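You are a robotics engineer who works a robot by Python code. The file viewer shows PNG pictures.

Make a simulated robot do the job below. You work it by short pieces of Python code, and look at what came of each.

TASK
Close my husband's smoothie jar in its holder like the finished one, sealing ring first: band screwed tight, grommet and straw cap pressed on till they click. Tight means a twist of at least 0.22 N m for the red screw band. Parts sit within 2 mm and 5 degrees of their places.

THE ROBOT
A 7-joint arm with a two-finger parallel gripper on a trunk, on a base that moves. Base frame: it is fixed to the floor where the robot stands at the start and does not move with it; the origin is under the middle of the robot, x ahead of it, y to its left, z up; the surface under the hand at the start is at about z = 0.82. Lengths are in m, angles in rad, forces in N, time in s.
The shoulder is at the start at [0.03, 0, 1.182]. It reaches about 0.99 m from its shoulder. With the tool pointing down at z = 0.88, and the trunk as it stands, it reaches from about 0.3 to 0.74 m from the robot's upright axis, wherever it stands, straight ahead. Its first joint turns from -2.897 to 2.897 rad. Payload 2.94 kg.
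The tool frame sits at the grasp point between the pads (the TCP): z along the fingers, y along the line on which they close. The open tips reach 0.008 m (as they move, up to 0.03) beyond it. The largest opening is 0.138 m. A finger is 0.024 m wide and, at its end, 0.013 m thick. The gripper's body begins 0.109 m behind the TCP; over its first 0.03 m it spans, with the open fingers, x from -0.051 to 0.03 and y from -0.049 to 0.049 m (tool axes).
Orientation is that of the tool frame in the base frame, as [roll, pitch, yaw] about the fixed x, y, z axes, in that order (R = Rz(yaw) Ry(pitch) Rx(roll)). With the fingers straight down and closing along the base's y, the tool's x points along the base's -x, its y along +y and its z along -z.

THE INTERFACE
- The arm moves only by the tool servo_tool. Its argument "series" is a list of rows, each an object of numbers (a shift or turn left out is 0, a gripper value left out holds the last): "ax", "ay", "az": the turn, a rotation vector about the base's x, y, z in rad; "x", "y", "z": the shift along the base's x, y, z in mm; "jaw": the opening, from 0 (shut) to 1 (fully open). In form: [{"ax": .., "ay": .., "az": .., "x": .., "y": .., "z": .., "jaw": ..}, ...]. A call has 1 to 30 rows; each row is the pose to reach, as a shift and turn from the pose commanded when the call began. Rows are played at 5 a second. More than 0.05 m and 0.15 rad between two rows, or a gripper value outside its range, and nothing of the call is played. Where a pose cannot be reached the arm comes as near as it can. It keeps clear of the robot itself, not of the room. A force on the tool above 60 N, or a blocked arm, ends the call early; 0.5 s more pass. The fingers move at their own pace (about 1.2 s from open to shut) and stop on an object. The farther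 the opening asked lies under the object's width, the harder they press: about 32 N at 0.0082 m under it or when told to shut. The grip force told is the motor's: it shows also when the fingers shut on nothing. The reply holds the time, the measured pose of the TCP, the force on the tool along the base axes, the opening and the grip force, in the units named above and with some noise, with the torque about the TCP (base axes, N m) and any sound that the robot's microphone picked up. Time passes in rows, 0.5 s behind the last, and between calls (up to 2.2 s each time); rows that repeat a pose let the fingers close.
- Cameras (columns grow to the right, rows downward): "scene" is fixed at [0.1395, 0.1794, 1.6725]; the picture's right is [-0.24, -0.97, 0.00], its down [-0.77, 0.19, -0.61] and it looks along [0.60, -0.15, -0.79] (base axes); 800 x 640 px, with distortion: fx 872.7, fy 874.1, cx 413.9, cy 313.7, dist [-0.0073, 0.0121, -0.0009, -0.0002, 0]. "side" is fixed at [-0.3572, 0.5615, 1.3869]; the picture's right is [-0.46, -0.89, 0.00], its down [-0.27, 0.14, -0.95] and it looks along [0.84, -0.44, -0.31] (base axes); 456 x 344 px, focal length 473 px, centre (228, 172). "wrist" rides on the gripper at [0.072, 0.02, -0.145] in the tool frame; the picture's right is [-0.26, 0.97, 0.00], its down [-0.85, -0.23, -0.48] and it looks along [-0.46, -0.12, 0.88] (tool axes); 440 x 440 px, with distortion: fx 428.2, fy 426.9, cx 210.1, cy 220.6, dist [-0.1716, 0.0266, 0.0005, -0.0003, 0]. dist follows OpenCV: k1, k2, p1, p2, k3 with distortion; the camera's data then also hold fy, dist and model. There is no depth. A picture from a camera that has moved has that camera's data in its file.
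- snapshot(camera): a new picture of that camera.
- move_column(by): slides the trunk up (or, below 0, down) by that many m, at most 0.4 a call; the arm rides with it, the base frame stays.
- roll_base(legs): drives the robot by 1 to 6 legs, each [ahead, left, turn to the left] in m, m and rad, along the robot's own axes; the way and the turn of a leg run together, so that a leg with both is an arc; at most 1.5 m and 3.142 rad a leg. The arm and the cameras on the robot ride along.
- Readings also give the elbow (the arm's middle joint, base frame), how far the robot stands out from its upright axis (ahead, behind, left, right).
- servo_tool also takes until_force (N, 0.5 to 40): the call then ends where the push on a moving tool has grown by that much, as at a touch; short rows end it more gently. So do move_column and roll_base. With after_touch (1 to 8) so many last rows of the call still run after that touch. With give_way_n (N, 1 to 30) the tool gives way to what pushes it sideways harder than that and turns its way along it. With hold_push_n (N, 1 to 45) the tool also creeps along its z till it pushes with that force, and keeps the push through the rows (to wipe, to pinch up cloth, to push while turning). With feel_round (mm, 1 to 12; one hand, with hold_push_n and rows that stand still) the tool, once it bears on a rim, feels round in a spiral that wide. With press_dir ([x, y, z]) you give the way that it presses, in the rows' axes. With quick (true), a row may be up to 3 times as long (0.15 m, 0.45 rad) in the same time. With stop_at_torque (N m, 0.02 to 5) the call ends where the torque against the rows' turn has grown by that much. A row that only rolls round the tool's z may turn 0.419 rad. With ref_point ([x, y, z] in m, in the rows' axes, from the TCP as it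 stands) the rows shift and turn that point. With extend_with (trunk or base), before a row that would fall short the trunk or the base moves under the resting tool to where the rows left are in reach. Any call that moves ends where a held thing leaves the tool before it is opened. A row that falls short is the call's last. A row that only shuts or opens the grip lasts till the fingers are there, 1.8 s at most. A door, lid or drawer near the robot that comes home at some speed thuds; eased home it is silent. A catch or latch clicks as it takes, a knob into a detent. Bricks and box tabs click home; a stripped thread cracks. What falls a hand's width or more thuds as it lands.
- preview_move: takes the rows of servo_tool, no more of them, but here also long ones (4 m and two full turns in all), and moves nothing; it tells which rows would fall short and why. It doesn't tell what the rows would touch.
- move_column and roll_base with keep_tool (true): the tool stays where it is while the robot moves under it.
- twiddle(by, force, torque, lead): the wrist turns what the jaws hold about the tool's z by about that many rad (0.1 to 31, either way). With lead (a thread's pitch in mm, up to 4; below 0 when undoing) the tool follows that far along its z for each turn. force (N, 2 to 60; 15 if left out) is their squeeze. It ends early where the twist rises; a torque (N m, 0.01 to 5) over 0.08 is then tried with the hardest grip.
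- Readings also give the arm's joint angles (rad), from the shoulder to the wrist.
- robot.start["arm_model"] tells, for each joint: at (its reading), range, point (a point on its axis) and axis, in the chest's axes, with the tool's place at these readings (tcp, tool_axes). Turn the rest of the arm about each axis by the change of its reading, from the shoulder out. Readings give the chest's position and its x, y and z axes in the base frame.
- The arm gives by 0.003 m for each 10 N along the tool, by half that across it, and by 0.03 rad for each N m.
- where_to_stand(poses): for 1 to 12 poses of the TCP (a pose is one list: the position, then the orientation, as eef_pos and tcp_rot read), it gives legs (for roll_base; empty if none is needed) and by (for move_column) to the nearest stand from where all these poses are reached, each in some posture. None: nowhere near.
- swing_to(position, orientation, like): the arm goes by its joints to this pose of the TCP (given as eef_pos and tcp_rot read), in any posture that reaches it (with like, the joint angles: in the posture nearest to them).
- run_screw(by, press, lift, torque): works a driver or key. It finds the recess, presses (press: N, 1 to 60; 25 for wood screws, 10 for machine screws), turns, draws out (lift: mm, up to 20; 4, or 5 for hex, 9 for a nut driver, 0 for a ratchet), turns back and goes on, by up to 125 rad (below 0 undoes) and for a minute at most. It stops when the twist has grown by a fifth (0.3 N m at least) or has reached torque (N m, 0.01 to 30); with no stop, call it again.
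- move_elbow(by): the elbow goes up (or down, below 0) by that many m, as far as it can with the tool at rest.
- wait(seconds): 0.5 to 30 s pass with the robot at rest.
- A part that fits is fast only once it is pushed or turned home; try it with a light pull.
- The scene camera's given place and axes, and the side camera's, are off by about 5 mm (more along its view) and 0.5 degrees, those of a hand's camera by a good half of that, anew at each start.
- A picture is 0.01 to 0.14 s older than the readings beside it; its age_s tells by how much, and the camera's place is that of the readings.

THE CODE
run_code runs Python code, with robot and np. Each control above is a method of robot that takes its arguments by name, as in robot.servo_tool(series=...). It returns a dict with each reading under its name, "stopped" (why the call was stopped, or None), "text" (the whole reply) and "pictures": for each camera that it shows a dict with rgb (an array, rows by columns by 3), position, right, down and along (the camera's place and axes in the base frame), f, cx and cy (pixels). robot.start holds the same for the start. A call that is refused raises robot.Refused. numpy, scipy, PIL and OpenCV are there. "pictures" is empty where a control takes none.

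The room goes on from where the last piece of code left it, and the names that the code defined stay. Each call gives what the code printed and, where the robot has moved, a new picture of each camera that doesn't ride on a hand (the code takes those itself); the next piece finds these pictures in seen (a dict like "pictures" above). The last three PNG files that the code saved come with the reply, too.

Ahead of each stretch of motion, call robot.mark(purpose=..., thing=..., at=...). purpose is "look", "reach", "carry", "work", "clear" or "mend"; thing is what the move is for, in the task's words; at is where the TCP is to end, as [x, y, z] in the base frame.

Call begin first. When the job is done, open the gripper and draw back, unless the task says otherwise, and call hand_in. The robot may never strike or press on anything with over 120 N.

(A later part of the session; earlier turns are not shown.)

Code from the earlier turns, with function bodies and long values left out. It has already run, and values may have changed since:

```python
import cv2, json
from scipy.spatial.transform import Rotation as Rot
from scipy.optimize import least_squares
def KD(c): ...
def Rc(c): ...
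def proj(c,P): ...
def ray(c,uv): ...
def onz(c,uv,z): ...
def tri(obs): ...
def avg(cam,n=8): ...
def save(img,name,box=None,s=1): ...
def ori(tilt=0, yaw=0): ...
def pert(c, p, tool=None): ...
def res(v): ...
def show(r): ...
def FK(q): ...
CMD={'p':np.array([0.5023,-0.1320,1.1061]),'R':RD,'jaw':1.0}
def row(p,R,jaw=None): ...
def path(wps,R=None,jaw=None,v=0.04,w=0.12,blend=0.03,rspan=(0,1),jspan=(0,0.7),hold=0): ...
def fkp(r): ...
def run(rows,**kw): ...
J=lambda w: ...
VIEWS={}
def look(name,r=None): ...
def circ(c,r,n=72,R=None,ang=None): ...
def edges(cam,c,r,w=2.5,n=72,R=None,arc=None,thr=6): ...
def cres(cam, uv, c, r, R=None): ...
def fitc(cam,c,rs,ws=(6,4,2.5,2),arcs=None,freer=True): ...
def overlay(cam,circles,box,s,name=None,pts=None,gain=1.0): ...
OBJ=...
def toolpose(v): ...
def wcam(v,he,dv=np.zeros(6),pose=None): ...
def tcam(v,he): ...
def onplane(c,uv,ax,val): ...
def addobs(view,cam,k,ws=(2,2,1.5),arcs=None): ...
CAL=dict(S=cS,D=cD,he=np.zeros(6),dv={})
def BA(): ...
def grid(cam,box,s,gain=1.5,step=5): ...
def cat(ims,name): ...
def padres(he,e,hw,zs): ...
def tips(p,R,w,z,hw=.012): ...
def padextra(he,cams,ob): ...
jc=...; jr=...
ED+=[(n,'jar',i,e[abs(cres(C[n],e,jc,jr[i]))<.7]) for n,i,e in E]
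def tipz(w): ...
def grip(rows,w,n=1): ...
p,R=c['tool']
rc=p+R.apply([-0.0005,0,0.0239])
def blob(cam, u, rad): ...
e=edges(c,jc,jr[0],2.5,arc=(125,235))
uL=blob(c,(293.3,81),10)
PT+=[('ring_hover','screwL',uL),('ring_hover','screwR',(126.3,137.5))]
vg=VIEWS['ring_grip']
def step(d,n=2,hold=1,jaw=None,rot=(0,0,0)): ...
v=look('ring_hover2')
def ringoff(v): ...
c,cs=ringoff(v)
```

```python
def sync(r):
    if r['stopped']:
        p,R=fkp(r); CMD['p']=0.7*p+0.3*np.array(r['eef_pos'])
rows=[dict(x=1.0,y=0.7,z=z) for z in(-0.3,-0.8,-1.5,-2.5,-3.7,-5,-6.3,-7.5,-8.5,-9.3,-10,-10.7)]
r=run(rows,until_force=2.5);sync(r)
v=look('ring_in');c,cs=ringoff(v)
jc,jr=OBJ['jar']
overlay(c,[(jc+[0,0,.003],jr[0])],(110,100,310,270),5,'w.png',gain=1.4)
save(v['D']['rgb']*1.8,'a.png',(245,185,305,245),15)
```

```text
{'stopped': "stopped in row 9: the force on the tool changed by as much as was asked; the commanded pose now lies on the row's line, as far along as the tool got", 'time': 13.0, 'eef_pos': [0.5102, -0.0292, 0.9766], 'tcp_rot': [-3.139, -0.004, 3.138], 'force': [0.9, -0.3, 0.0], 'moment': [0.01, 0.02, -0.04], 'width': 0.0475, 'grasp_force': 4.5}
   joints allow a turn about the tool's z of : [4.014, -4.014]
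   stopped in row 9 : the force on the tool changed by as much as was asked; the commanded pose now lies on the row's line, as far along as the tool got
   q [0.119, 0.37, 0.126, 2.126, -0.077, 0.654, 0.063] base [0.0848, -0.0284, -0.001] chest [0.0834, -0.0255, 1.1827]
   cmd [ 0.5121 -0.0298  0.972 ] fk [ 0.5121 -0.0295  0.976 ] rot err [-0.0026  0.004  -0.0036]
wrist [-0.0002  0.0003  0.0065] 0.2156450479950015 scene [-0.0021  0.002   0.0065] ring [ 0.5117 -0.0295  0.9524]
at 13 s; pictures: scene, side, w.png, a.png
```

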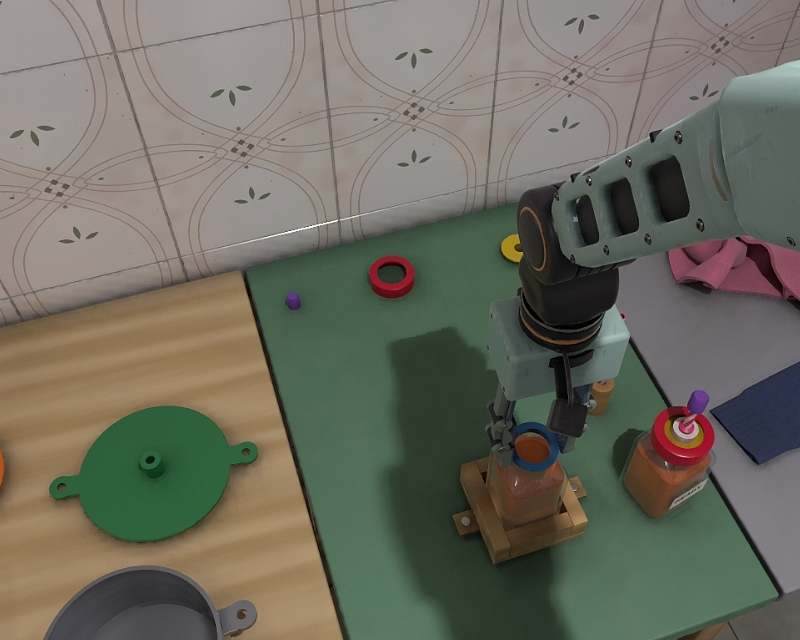

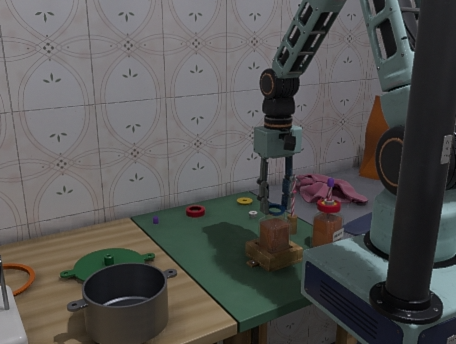

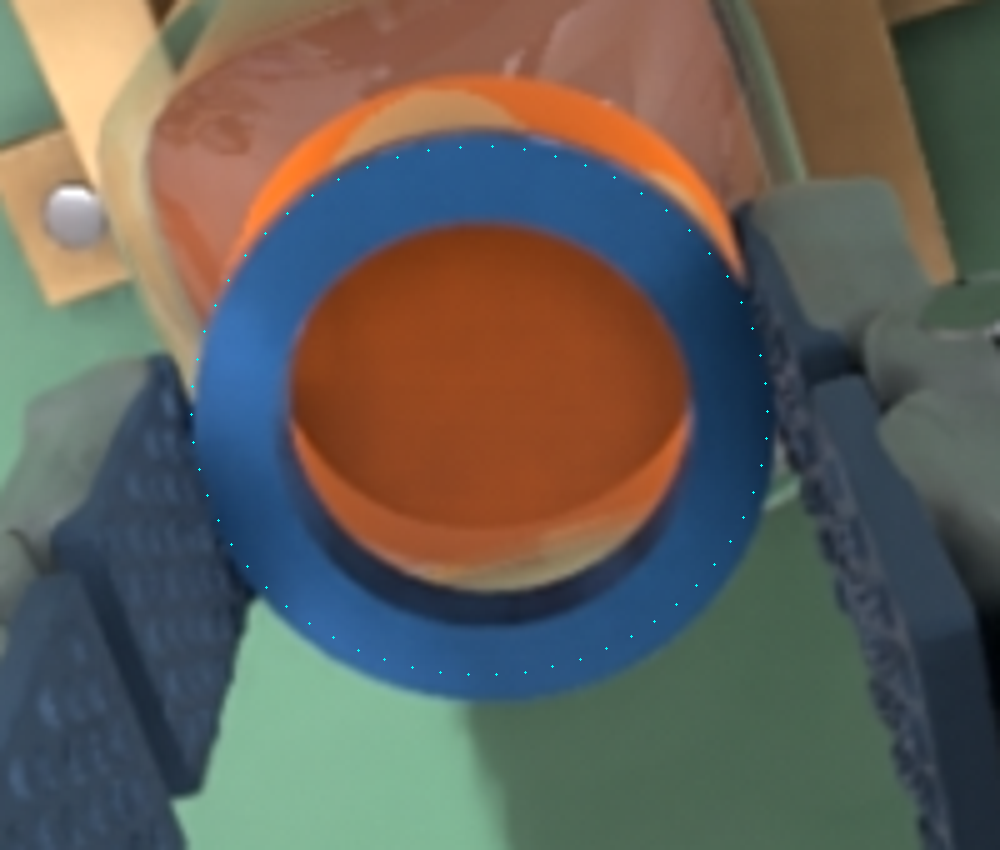

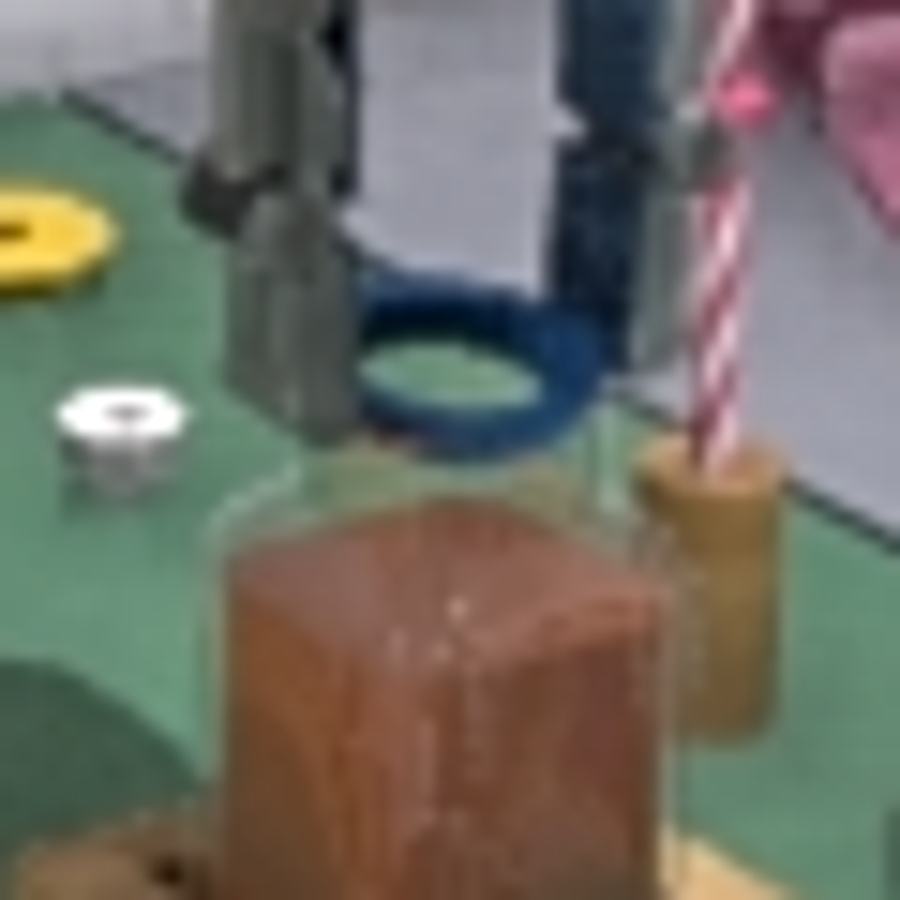

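```python
def fit5(obs,c0,rs,tilt=(0,0),its=(1.5,1,.8,.8)):
    # obs: list of (cam, w, arcs)
    x=np.r_[c0,tilt]; RR=lambda x:Rot.from_rotvec([x[3],x[4],0])
    for k in its:
        E=[(cam,r_,edges(cam,x[:3],r_,w_*k,R=RR(x),arc=arcs[i],thr=4)) for cam,w_,arcs in obs for i,r_ in enumerate(rs) if arcs[i]!='no']
        f=lambda x:np.concatenate([cres(cam,e,x[:3],r_,RR(x)) for cam,r_,e in E if len(e)])
        s=least_squares(f,x,loss='cauchy',f_scale=.3,x_scale=[1e-3]*3+[.03]*2); x=s.x
    return x,np.median(abs(s.fun))
AW=[[(-60,60),(130,230)],None]; AS=[[(0,70),(-170,-50)],[(-180,70)]]
for n,t in (('ring_grip',0),('ring_hover',0),('ring_hover2',0),('ring_in',-.15)):
    vv=VIEWS[n];c=wcam(vv,CAL['he']);cs=pert(vv['S'],CAL['S']);p,R=c['tool'];rc=p+R.apply([-0.0005,0,0.0239])
    x,m=fit5([(c,3,AW)],rc,[0.0245,0.0174],(0,t));print(n,'W',x,m,'tool',R.inv().apply(x[:3]-p))
    x2,m=fit5([(cs,2,AS)],rc,[0.0245,0.0174],(0,t));print(n,'S',x2,m)
    x3,m=fit5([(c,3,AW),(cs,2,AS)],rc,[0.0245,0.0174],(0,t));print(n,'both',x3,m)
Rr=Rot.from_rotvec([x[3],x[4],0])
overlay(c,[(x[:3],.0245,Rr),(x[:3]-Rr.apply([0,0,.01]),.0174,Rr)],(110,100,310,270),5,'w.png',gain=1.4)
overlay(cs,[(x[:3],.0245,Rr),(jc,.0204)],(500,415,570,485),14,'b.png',gain=1.6)
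overlay(pert(v['D'],CAL['D']),[(x[:3],.0245,Rr)],(255,195,295,225),22,'a.png',gain=1.8)
```

```text
ring_grip W [0.7172 0.062  0.8304 0.0023 0.0047] 0.10197584443800119 tool [-0.0006 -0.0001  0.0238]
ring_grip S [ 0.7145  0.0629  0.8344 -0.0013  0.016 ] 0.09738216765380148
ring_grip both [0.7172 0.062  0.8305 0.0031 0.0068] 0.10164323976296119
ring_hover W [ 0.5135 -0.0297  0.9616  0.0036  0.012 ] 0.18817327555829333 tool [-0.0003  0.      0.023 ]
ring_hover S [ 0.5182 -0.0328  0.9516  0.009  -0.0291] 0.1181474772915254
ring_hover both [ 0.5137 -0.0298  0.9609  0.0007 -0.0023] 0.2899497729828223
ring_hover2 W [ 0.5105 -0.0311  0.9595  0.0025  0.0135] 0.19461452124824788 tool [-0.0003  0.      0.0231]
ring_hover2 S [ 0.5159 -0.0339  0.9497  0.0175 -0.0335] 0.19216518779903646
ring_hover2 both [ 0.5107 -0.0311  0.9591 -0.001   0.0061] 0.29896419900980575
ring_in W [ 0.5109 -0.0294  0.9538 -0.0014 -0.1181] 0.19355722586753732 tool [0.0001 0.     0.0225]
ring_in S [ 0.516  -0.0323  0.9446 -0.0111 -0.1699] 0.1101309673961502
ring_in both [ 0.5109 -0.0293  0.9539 -0.0092 -0.1196] 0.3382423666484227
at 13 s; pictures: w.png, b.png, a.png
```

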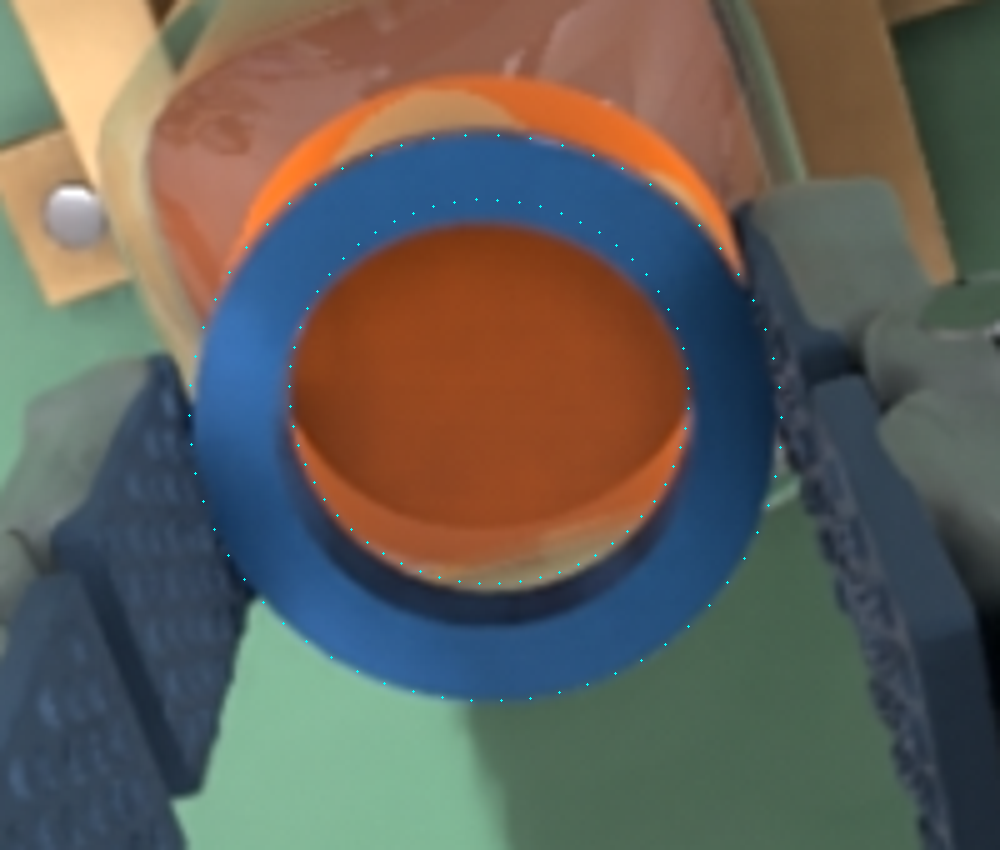

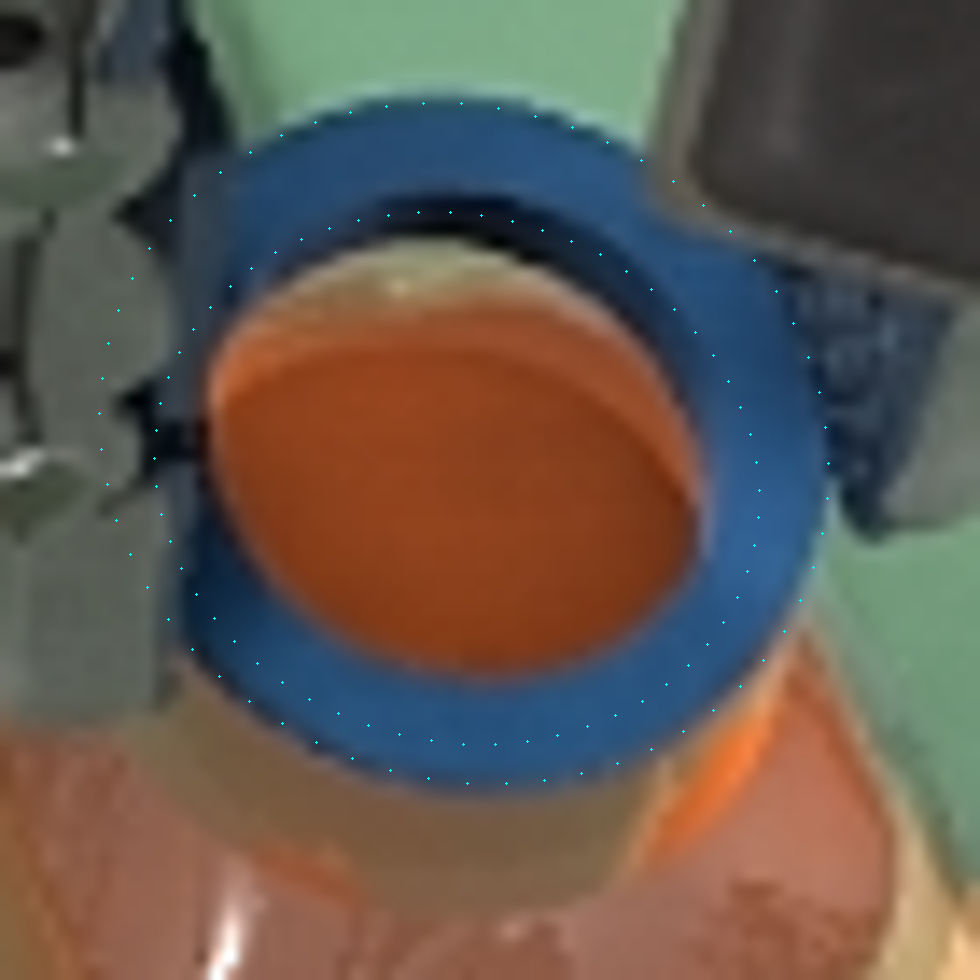

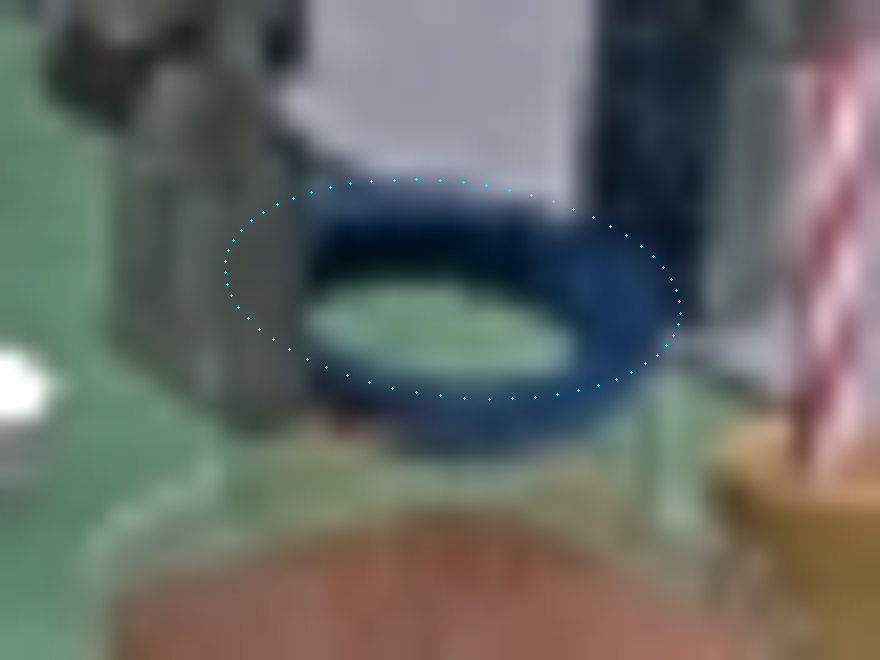

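```python
CMD['p']=np.array([0.5121,-0.0298,0.976])
robot.mark(purpose='mend',thing='sealing ring',at=[0.5113,-0.030,0.973])
rows=[dict(x=-0.7,y=-0.3,z=0.1),dict(x=-1.2,y=-0.4,z=0.1),dict(x=-1.2,y=-0.4,z=0),dict(x=-1.2,y=-0.4,z=-0.6),dict(x=-1.2,y=-0.4,z=-1.2),dict(x=-1.0,y=-0.4,z=-1.8),dict(x=-0.8,y=-0.4,z=-2.4),dict(x=-0.7,y=-0.4,z=-3.0),dict(x=-0.7,y=-0.4,z=-3.6)]
r=run(rows,until_force=4);sync(r)
v=look('ring_in2');c=wcam(v,CAL['he']);cs=pert(v['S'],CAL['S']);p,R=c['tool'];rc=p+R.apply([-0.0005,0,0.0239])
x,m=fit5([(c,4,AW)],rc,[0.0245,0.0174],(0,-.05));print('W',x,m,'tool',R.inv().apply(x[:3]-p))
print(fit5([(cs,2,AS)],rc,[0.0245,0.0174],(0,-.05)))
Rr=Rot.from_rotvec([x[3],x[4],0])
overlay(c,[(x[:3],.0245,Rr),(x[:3]-Rr.apply([0,0,.01]),.0174,Rr)],(110,100,310,270),5,'w.png',gain=1.4)
overlay(pert(v['D'],CAL['D']),[(jc+[0,0,.003],.0245)],(255,195,295,225),22,'a.png',gain=1.8)
```

```text
{'stopped': "stopped in row 8: the force on the tool changed by as much as was asked; the commanded pose now lies on the row's line, as far along as the tool got", 'time': 15.1, 'eef_pos': [0.5096, -0.0298, 0.9758], 'tcp_rot': [-3.139, -0.004, 3.137], 'force': [-0.2, 0.2, 0.7], 'moment': [0.01, -0.02, 0.01], 'width': 0.0475, 'grasp_force': 3.8}
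   joints allow a turn about the tool's z of : [4.014, -4.014]
   stopped in row 8 : the force on the tool changed by as much as was asked; the commanded pose now lies on the row's line, as far along as the tool got
   q [0.12, 0.368, 0.126, 2.129, -0.077, 0.651, 0.059] base [0.0847, -0.0284, -0.001] chest [0.0834, -0.0254, 1.1826]
   cmd [ 0.5114 -0.0302  0.9724] fk [ 0.5117 -0.0297  0.976 ] rot err [-0.0026  0.004  -0.0046]
W [ 0.5107 -0.0298  0.9529 -0.0111 -0.1102] 0.20013041425083825 tool [-0.0001  0.      0.023 ]
(array([ 0.5146, -0.0323,  0.9453, -0.0143, -0.1429]), np.float64(0.1756472701120308))
at 15 s; pictures: scene, side, w.png, a.png
```

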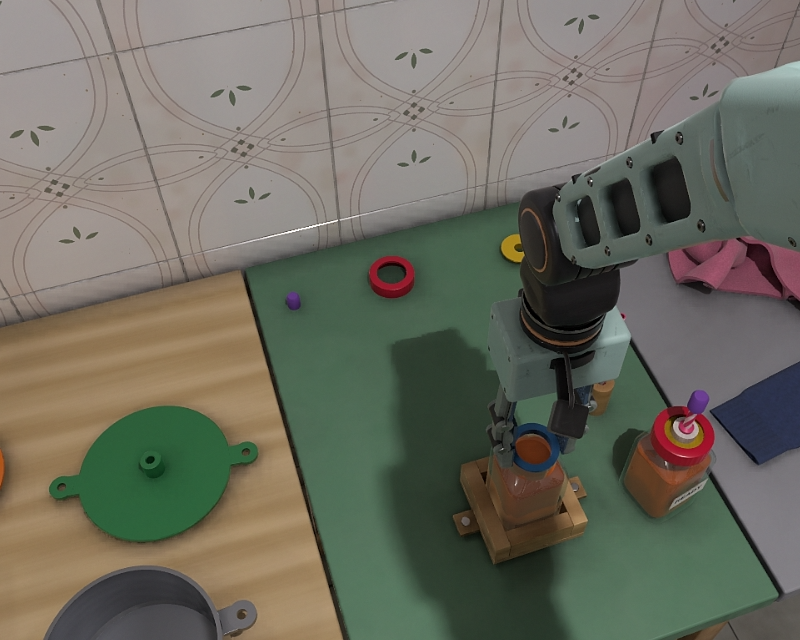

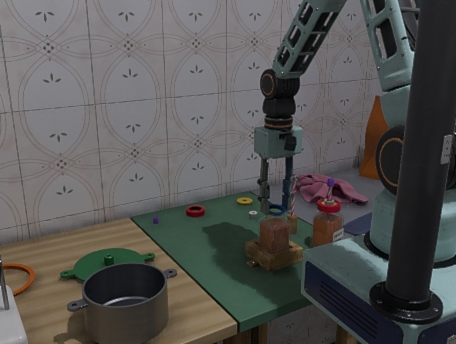

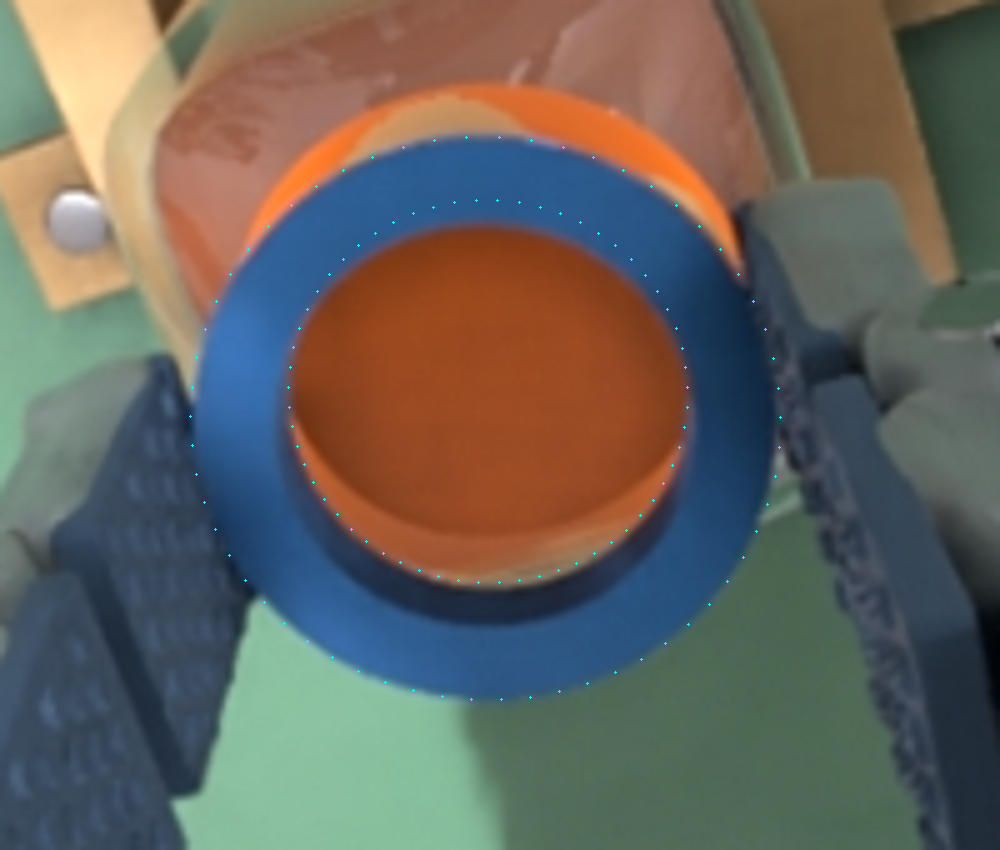

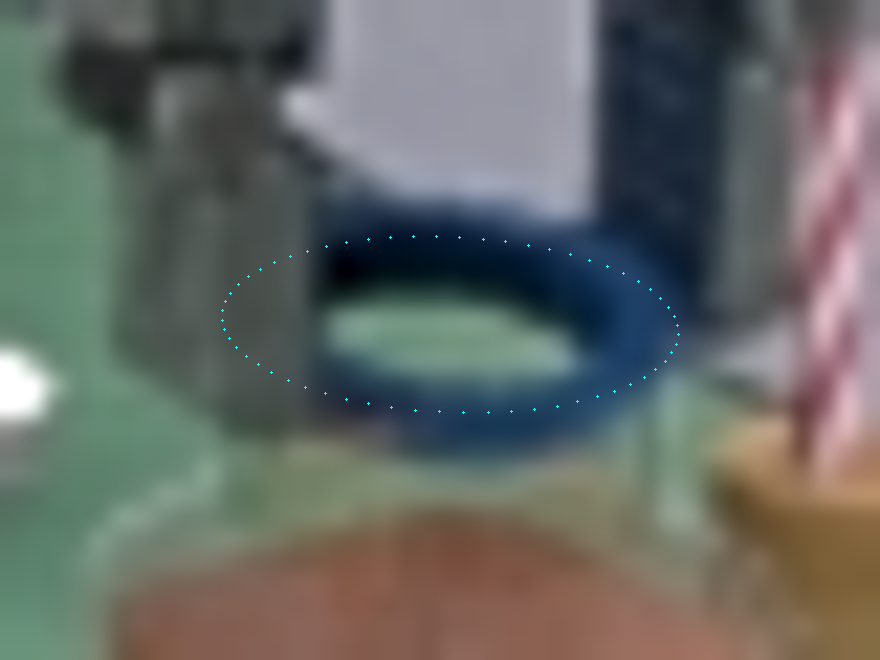

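```python
def fitM(obs,c0,model,tilt=(0,0),its=(1.5,1,.7,.7),fix=None):
    # model: list of (dz, r, arcs per cam)
    x=np.r_[c0,tilt]; RR=lambda x:Rot.from_rotvec([x[3],x[4],0])
    for k in its:
        E=[(cam,dz,r_,edges(cam,x[:3]+RR(x).apply([0,0,dz]),r_,w_*k,R=RR(x),arc=arcs[j],thr=3,n=120)) for j,(cam,w_) in enumerate(obs) for dz,r_,arcs in model if arcs[j]!='no']
        f=lambda x:np.concatenate([cres(cam,e,x[:3]+RR(x).apply([0,0,dz]),r_,RR(x)) for cam,dz,r_,e in E if len(e)]+([fix(x)] if fix else []))
        s=least_squares(f,x,loss='soft_l1',f_scale=.2,x_scale=[1e-3]*3+[.03]*2); x=s.x
    return x,[round(float(np.median(cres(cam,e,x[:3]+RR(x).apply([0,0,dz]),r_,RR(x)))),2) for cam,dz,r_,e in E if len(e)],round(float(np.median(abs(s.fun))),2)
RM=[(0,.0245,[(-60,60)]),(0,.01735,[None]),(-.010,.01735,[(-50,50)])]
# track holder features between wrist pictures
def track(va,vb,pts,win=21):
    g=lambda v:cv2.cvtColor(np.clip(v['W']['rgb']*1.5,0,255).astype(np.uint8),cv2.COLOR_RGB2GRAY)
    p,st,er=cv2.calcOpticalFlowPyrLK(g(va),g(vb),np.float32(pts).reshape(-1,1,2),None,winSize=(win,win),maxLevel=2); return p.reshape(-1,2)
cH=CAL['cams']['ring_hover']
up=[(293.5,81),(105.5,73),(129,63.5),(241,50.5),(302,60.5),(310,92),(109.3,127.5),(138,87)]
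zz=[.8275,.856,.856,.856,.825,.825,.825,.856]
XP=np.array([onz(cH,u,z) for u,z in zip(up,zz)])
def reg(vv,ref='ring_hover'):
    q=track(VIEWS[ref],vv,up); d0=CAL['dv'][ref]; Rh=toolpose(VIEWS[ref])[1]; p=toolpose(vv)[0]
    f=lambda d:np.r_[(proj(wcam(vv,CAL['he'],d,(p,Rh)),XP)-q).ravel()/.2,(d[:3]-d0[:3])/.0005,d[3:]/.001]
    s=least_squares(f,d0,x_scale=1e-3,loss='soft_l1'); return wcam(vv,CAL['he'],s.x,(p,Rh)),np.round(s.fun[:16]*.2,1)
for n,t in (('ring_grip',0),('ring_hover',0),('ring_hover2',0),('ring_in',-.15),('ring_in2',-.15)):
    vv=VIEWS[n]
    c,e=(CAL['cams'][n],0) if n in CAL['cams'] else reg(vv)
    p,R=c['tool'];rc=p+R.apply([-0.0005,0,0.0239])
    x,m,mm=fitM([(c,3)],rc,RM,(0,t));print(n,'tcp',p,'ring-jar',(x[:3]-jc)*1000,x[3:],m,mm,'tool',R.inv().apply(x[:3]-p),e)
ims=[overlay(pert(VIEWS[n]['S'],CAL['S']),[(jc,.0245)],(500,410,570,485),7,gain=1.8) for n in('ring_hover2','ring_in','ring_in2')];cat(ims,'b.png')
ims=[overlay(pert(VIEWS[n]['D'],CAL['D']),[(jc,.0245)],(255,192,295,225),12,gain=2) for n in('ring_hover2','ring_in','ring_in2')];cat(ims,'a.png')
```

```text
ring_grip tcp [0.7166 0.0623 0.8539] ring-jar [ 204.745    92.3053 -115.9675] [ 0.0025 -0.0048] [0.3, -0.09, -0.11] 0.1 tool [-0.0007 -0.0001  0.0239] 0
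ring_hover tcp [ 0.513  -0.0298  0.9846] ring-jar [ 1.1226  0.2003 14.5978] [-0.0017 -0.0126] [0.41, -0.1, -0.14] 0.19 tool [-0.0007 -0.0001  0.024 ] 0
ring_hover2 tcp [ 0.5111 -0.031   0.9821] ring-jar [-0.7322 -0.9919 12.0832] [-0.0013 -0.013 ] [0.49, -0.09, -0.17] 0.18 tool [-0.0007 -0.0001  0.0241] [ 0.1  0.1  0.1 -0.1  0.2  0.1  0.1  0.2 -0.4 -0.2  0.  -0.2 -0.1  0.  -0.1  0. ]
ring_in tcp [ 0.512  -0.0298  0.9757] ring-jar [0.0456 0.1997 5.3493] [-0.0243 -0.1751] [0.42, -0.19, -0.11] 0.22 tool [-0.0006 -0.0001  0.0244] [ 0.1  0.2  0.1 -0.  -0.1  0.3  0.2  0.1 -0.3  0.   0.  -0.2  0.  -0.2 -0.3 -0.1]
ring_in2 tcp [ 0.5113 -0.0302  0.9748] ring-jar [-0.6491 -0.1965  4.7693] [-0.0187 -0.1491] [0.43, -0.16, -0.1] 0.2 tool [-0.0006 -0.0001  0.0241] [ 0.1 -0.   0.3  0.  -0.   0.6  0.2  0.  -0.1  0.  -0.1 -0.1 -0.1 -0.1 -0.4 -0.1]
at 15 s; pictures: b.png, a.png
```

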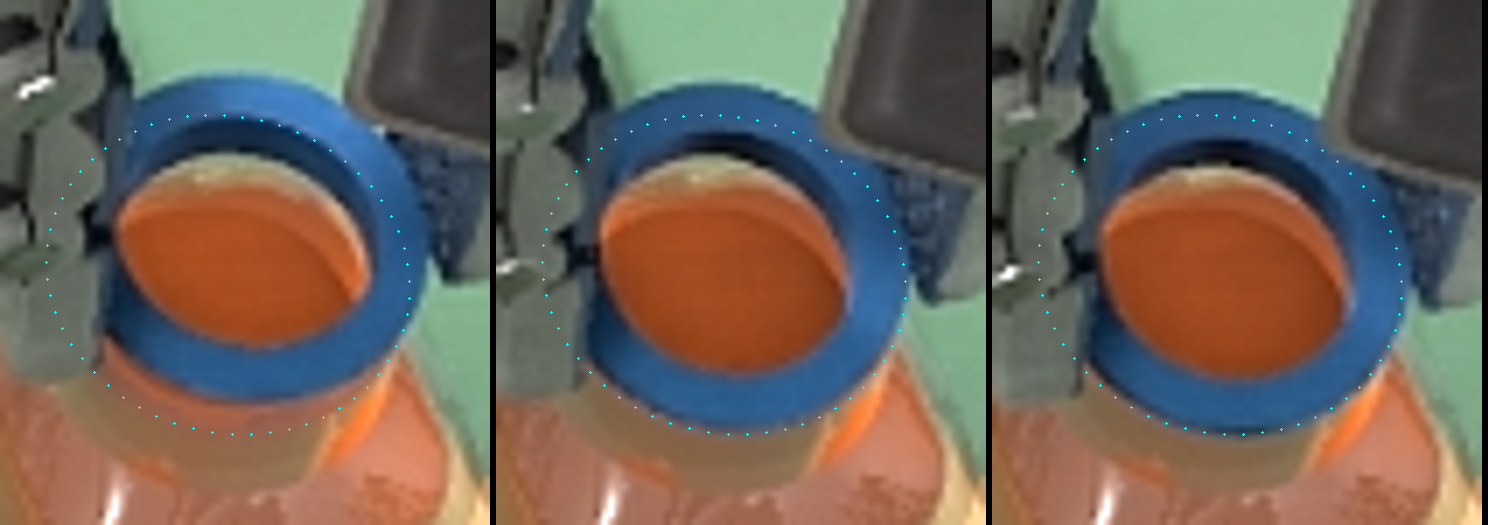

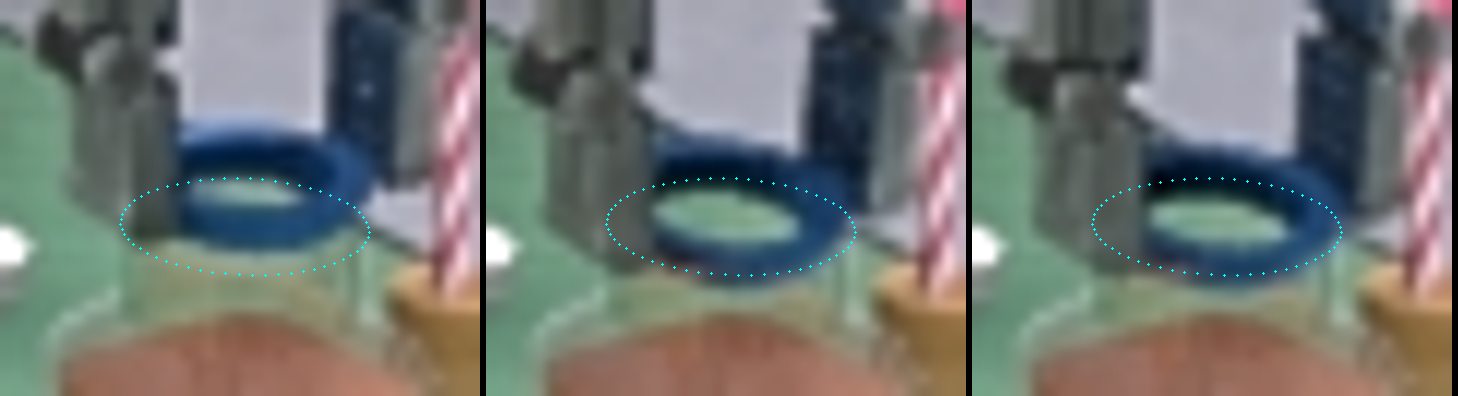

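```python
CMD['p']=np.array([0.5113,-0.0302,0.9753])
robot.mark(purpose='clear',thing='sealing ring',at=[0.5113,-0.0302,0.9753])
r=run(grip([],0.058,1))
v=look('ring_rel');c,e=reg(v);p,R=c['tool']
x,m,mm=fitM([(c,6)],jc+[0,0,.003],RM,(0,-.05),its=(1.5,1,.6,.4,.4));print('tcp',p,'ring-jar',(x[:3]-jc)*1000,x[3:],m,mm,e)
Rr=Rot.from_rotvec([x[3],x[4],0])
overlay(c,[(x[:3],.0245,Rr),(x[:3]-Rr.apply([0,0,.01]),.0174,Rr)],(110,100,310,270),5,'w.png',gain=1.4)
overlay(pert(v['D'],CAL['D']),[],(255,192,295,225),22,'a.png',gain=1.8)
```

```text
{'stopped': None, 'time': 15.7, 'eef_pos': [0.5095, -0.0298, 0.9757], 'tcp_rot': [-3.139, -0.004, 3.137], 'force': [-0.3, -0.3, -0.3], 'moment': [0.03, -0.03, 0.04], 'width': 0.0585, 'grasp_force': 0.0}
   mean force : [0.17, 0.15, 0.2]
   joints allow a turn about the tool's z of : [4.014, -4.014]
   q [0.12, 0.368, 0.126, 2.129, -0.077, 0.651, 0.061] base [0.0847, -0.0284, -0.001] chest [0.0834, -0.0254, 1.1827]
   cmd [ 0.5113 -0.0302  0.9753] fk [ 0.5117 -0.0297  0.9761] rot err [-0.0026  0.004  -0.0046]
tcp [ 0.5111 -0.0302  0.975 ] ring-jar [-0.0617 -0.2268  2.0969] [-0.0058 -0.0148] [0.51, -0.09, -0.2] 0.2 [ 0.2 -0.1  0.5  0.  -0.1  0.7  0.2  0.1  0.   0.2 -0.3 -0.1 -0.  -0.1 -0.5 -0.2]
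at 16 s; pictures: scene, side, w.png, a.png
```

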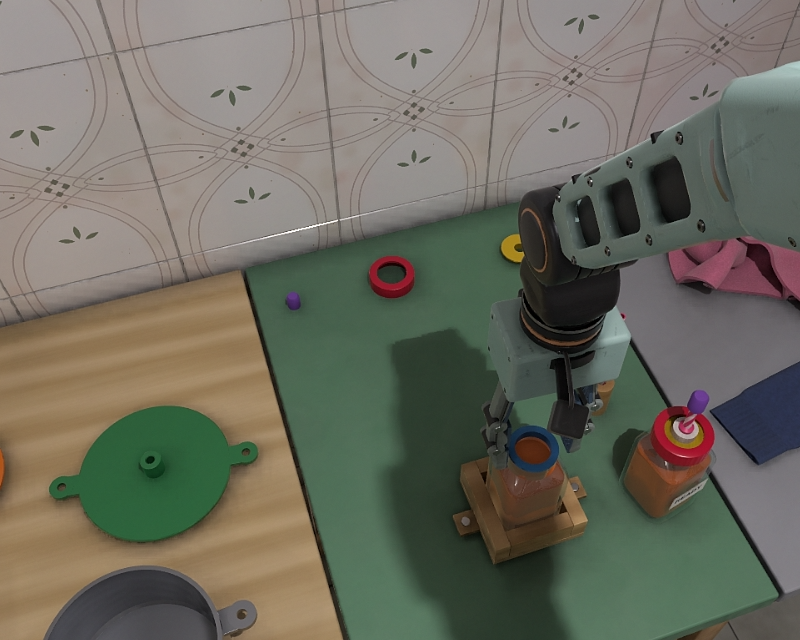

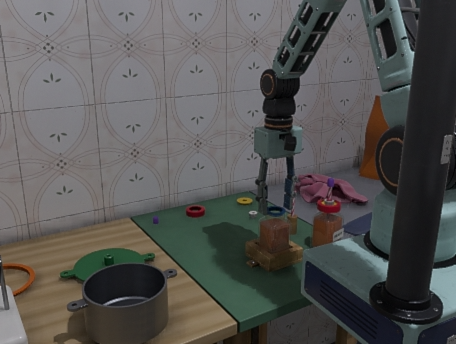

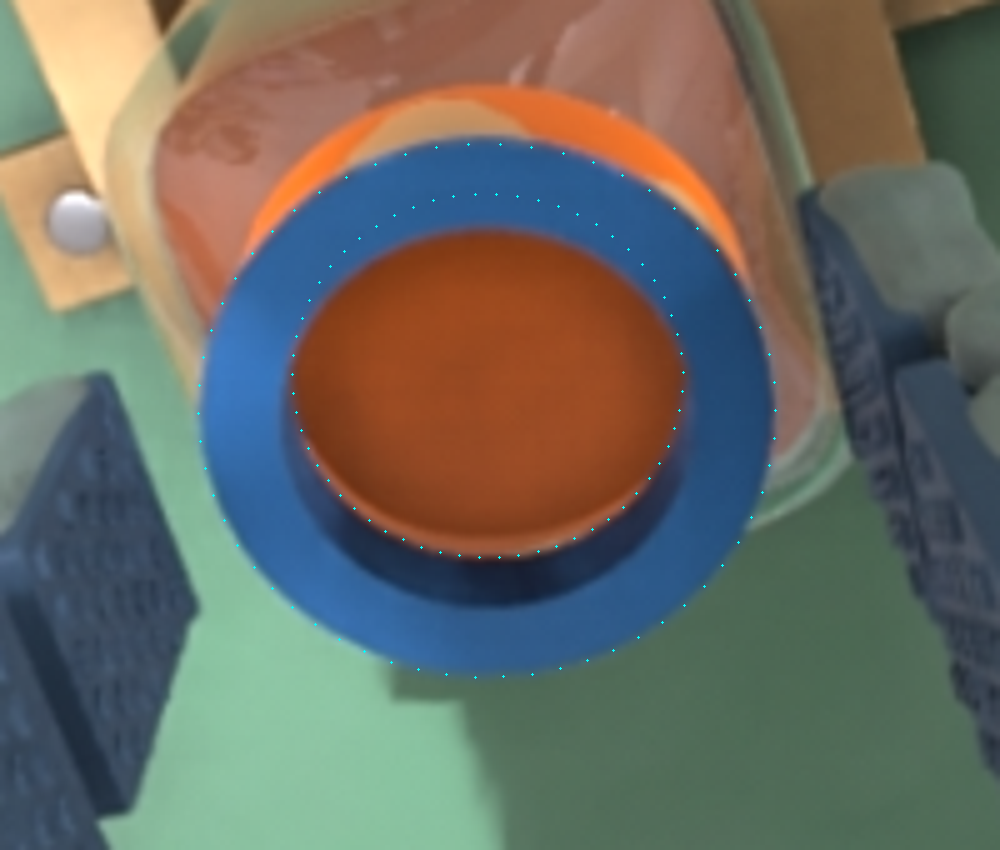

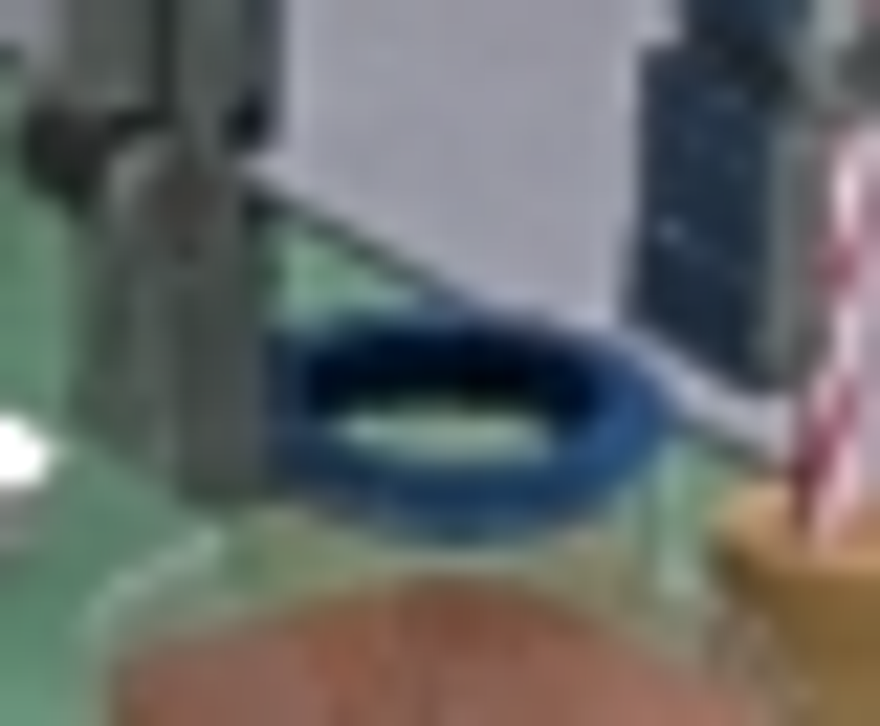

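```python
RL=ori(10,-9)
lc=OBJ['lid'][0]
gL=lc-RL.apply([0,0,0.0245]);print(gL)
robot.mark(purpose='reach',thing='yellow lid',at=[float(x) for x in gL])
rows=path([[0.5113,-0.0302,1.025],[0.63,-0.05,1.015],gL+[-0.012,0,0.075],gL+[-0.003,0,0.022]],R=RL,jaw=J(0.062),blend=0.05,rspan=(0.15,0.8),hold=1)
print(robot.preview_move(series=rows)['text'])
r=run(rows)
v=look('lid_pre');c=wcam(v,CAL['he']);print(c['tool'][0])
print(fitc(c,lc,OBJ['lid'][1],arcs=[[(-80,80)],None])[:3])
overlay(c,[(lc,.0246)],(0,0,440,440),2.4,'w.png',gain=1.4)
overlay(pert(v['D'],CAL['D']),[],(215,170,300,235),12,'a.png',gain=1.8)
```

```text
[ 0.852  -0.1449  0.855 ]
every row is in reach
{'stopped': None, 'time': 19.3, 'eef_pos': [0.8474, -0.1444, 0.8764], 'tcp_rot': [-3.137, 0.176, 2.985], 'force': [0.4, 0.8, -0.8], 'moment': [0.01, 0.0, 0.03], 'width': 0.0611, 'grasp_force': 0.0}
   joints allow a turn about the tool's z of : [3.142, -3.142]
   q [0.176, 1.321, 0.052, 0.614, -0.063, 1.031, 0.016] base [0.0847, -0.0284, -0.001] chest [0.0836, -0.0255, 1.1827]
   cmd [ 0.849  -0.1449  0.877 ] fk [ 0.8481 -0.1459  0.8785] rot err [-0.0047 -0.0007 -0.0003]
[ 0.8478 -0.1451  0.8774]
(array([ 0.8566, -0.1457,  0.8309]), array([0.0244, 0.0073]), np.float64(0.007248958643631193))
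at 19 s; pictures: scene, side, w.png, a.png
```

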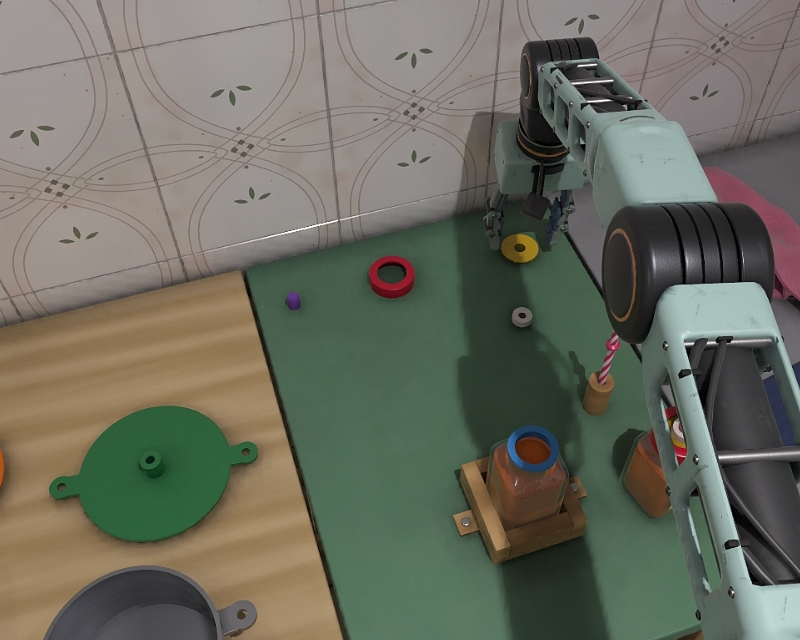

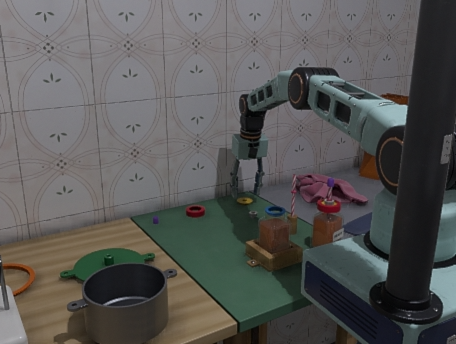

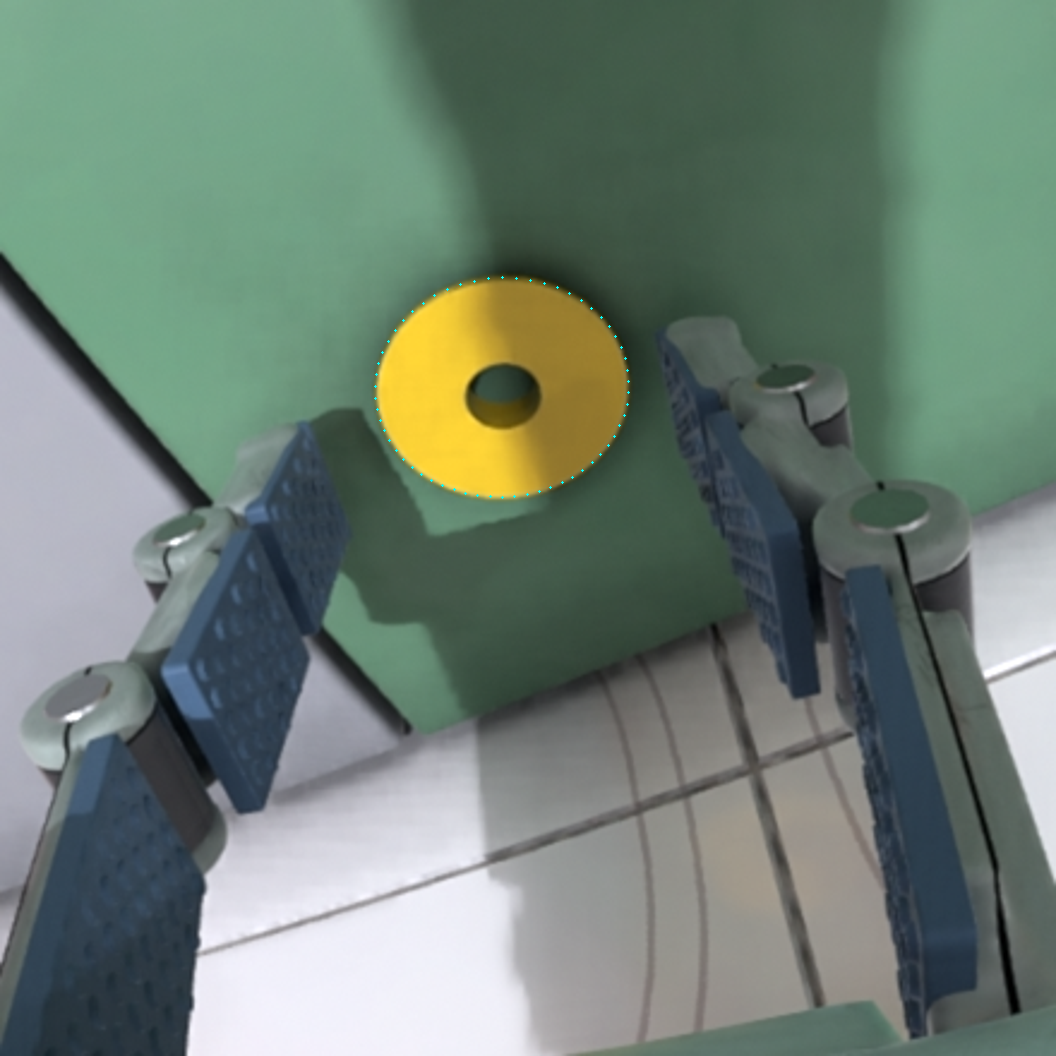

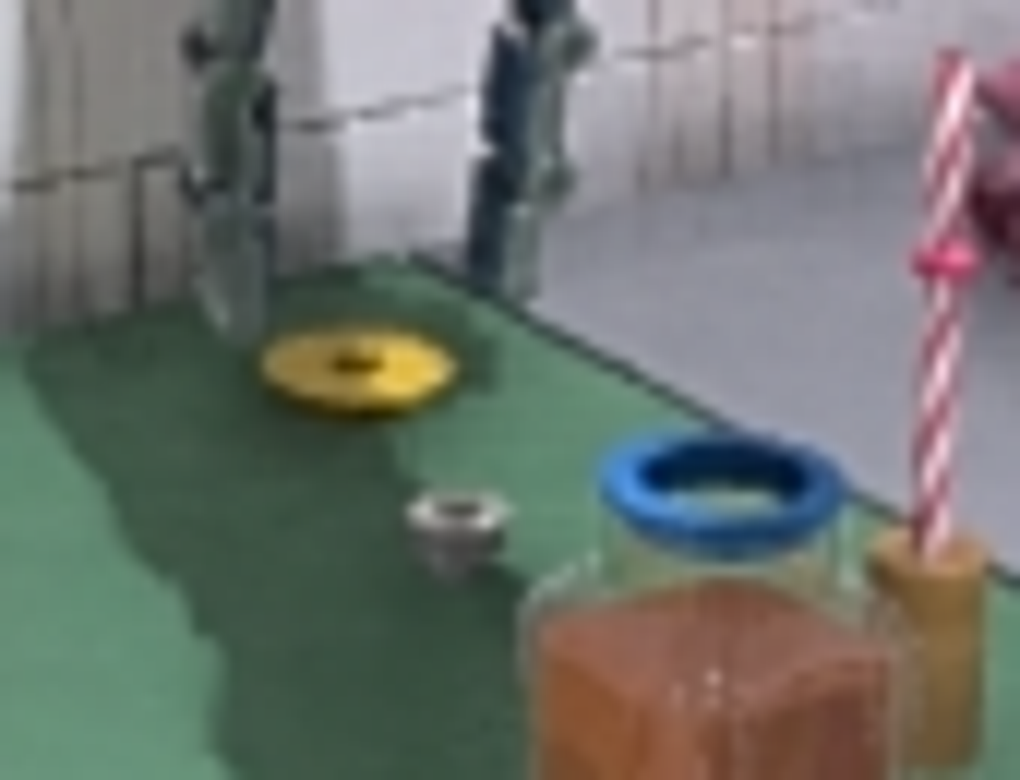

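```python
lc=np.array([0.8566,-0.1457,0.8309])
for dz in(.008,.009,.010,.011):
    e=edges(c,lc-[0,0,dz],.0073,2.5,arc=(-40,40)); print(dz,np.median(cres(c,e,lc-[0,0,dz],.0073)))
gL=lc-RL.apply([0,0,0.0243])
r=run(grip(path([gL],jaw=J(0.057),v=0.01,hold=1),0.0455,2))
v=look('lid_grip');c=wcam(v,CAL['he']);p,R=c['tool'];print(p)
o=fitc(c,lc,[.0244,.0073],arcs=[[(-60,60),(130,230)],None]);print(o[:3],R.inv().apply(o[0]-p))
LM=[(0,.0244,[[(-70,70),(120,240)]]),(0,.0073,[None]),(-.010,.0073,[(-40,40)])]
x,m,mm=fitM([(c,3)],o[0],LM);print(x,m,mm,R.inv().apply(x[:3]-p))
overlay(c,[(o[0]-[0,0,.003],.0245)],(110,110,310,270),5.5,'w.png',gain=1.6,pts=proj(c,tips(*c['tool'],r['width'],tipz(r['width']))))
```

```text
0.008 1.9002449678508002
0.009 0.9000031144413958
0.01 -0.19998929407514263
0.011 -1.1994209512634881
{'stopped': None, 'time': 21.0, 'eef_pos': [0.8527, -0.1451, 0.8548], 'tcp_rot': [3.14, 0.175, 2.984], 'force': [-0.2, 0.1, -0.1], 'moment': [0.02, -0.01, 0.0], 'width': 0.0481, 'grasp_force': 7.5}
   mean force : [-0.19, 0.16, 0.0]
   joints allow a turn about the tool's z of : [3.142, -3.142]
   q [0.176, 1.395, 0.056, 0.531, -0.059, 1.042, 0.01] base [0.0847, -0.0284, -0.001] chest [0.0834, -0.0254, 1.1827]
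   cmd [ 0.8524 -0.145   0.8548] fk [ 0.8515 -0.145   0.8549] rot err [ 0.0015 -0.0007 -0.0002]
[ 0.8521 -0.1451  0.8548]
(array([ 0.8557, -0.1456,  0.8309]), array([0.0244, 0.0073]), np.float64(0.19157790937910074)) [0.0006 0.     0.0242]
[ 0.856  -0.1457  0.8304 -0.0091 -0.0032] [0.1, 0.01, -0.1] 0.19 [ 0.0004 -0.      0.0248]
at 21 s; pictures: scene, side, w.png
```

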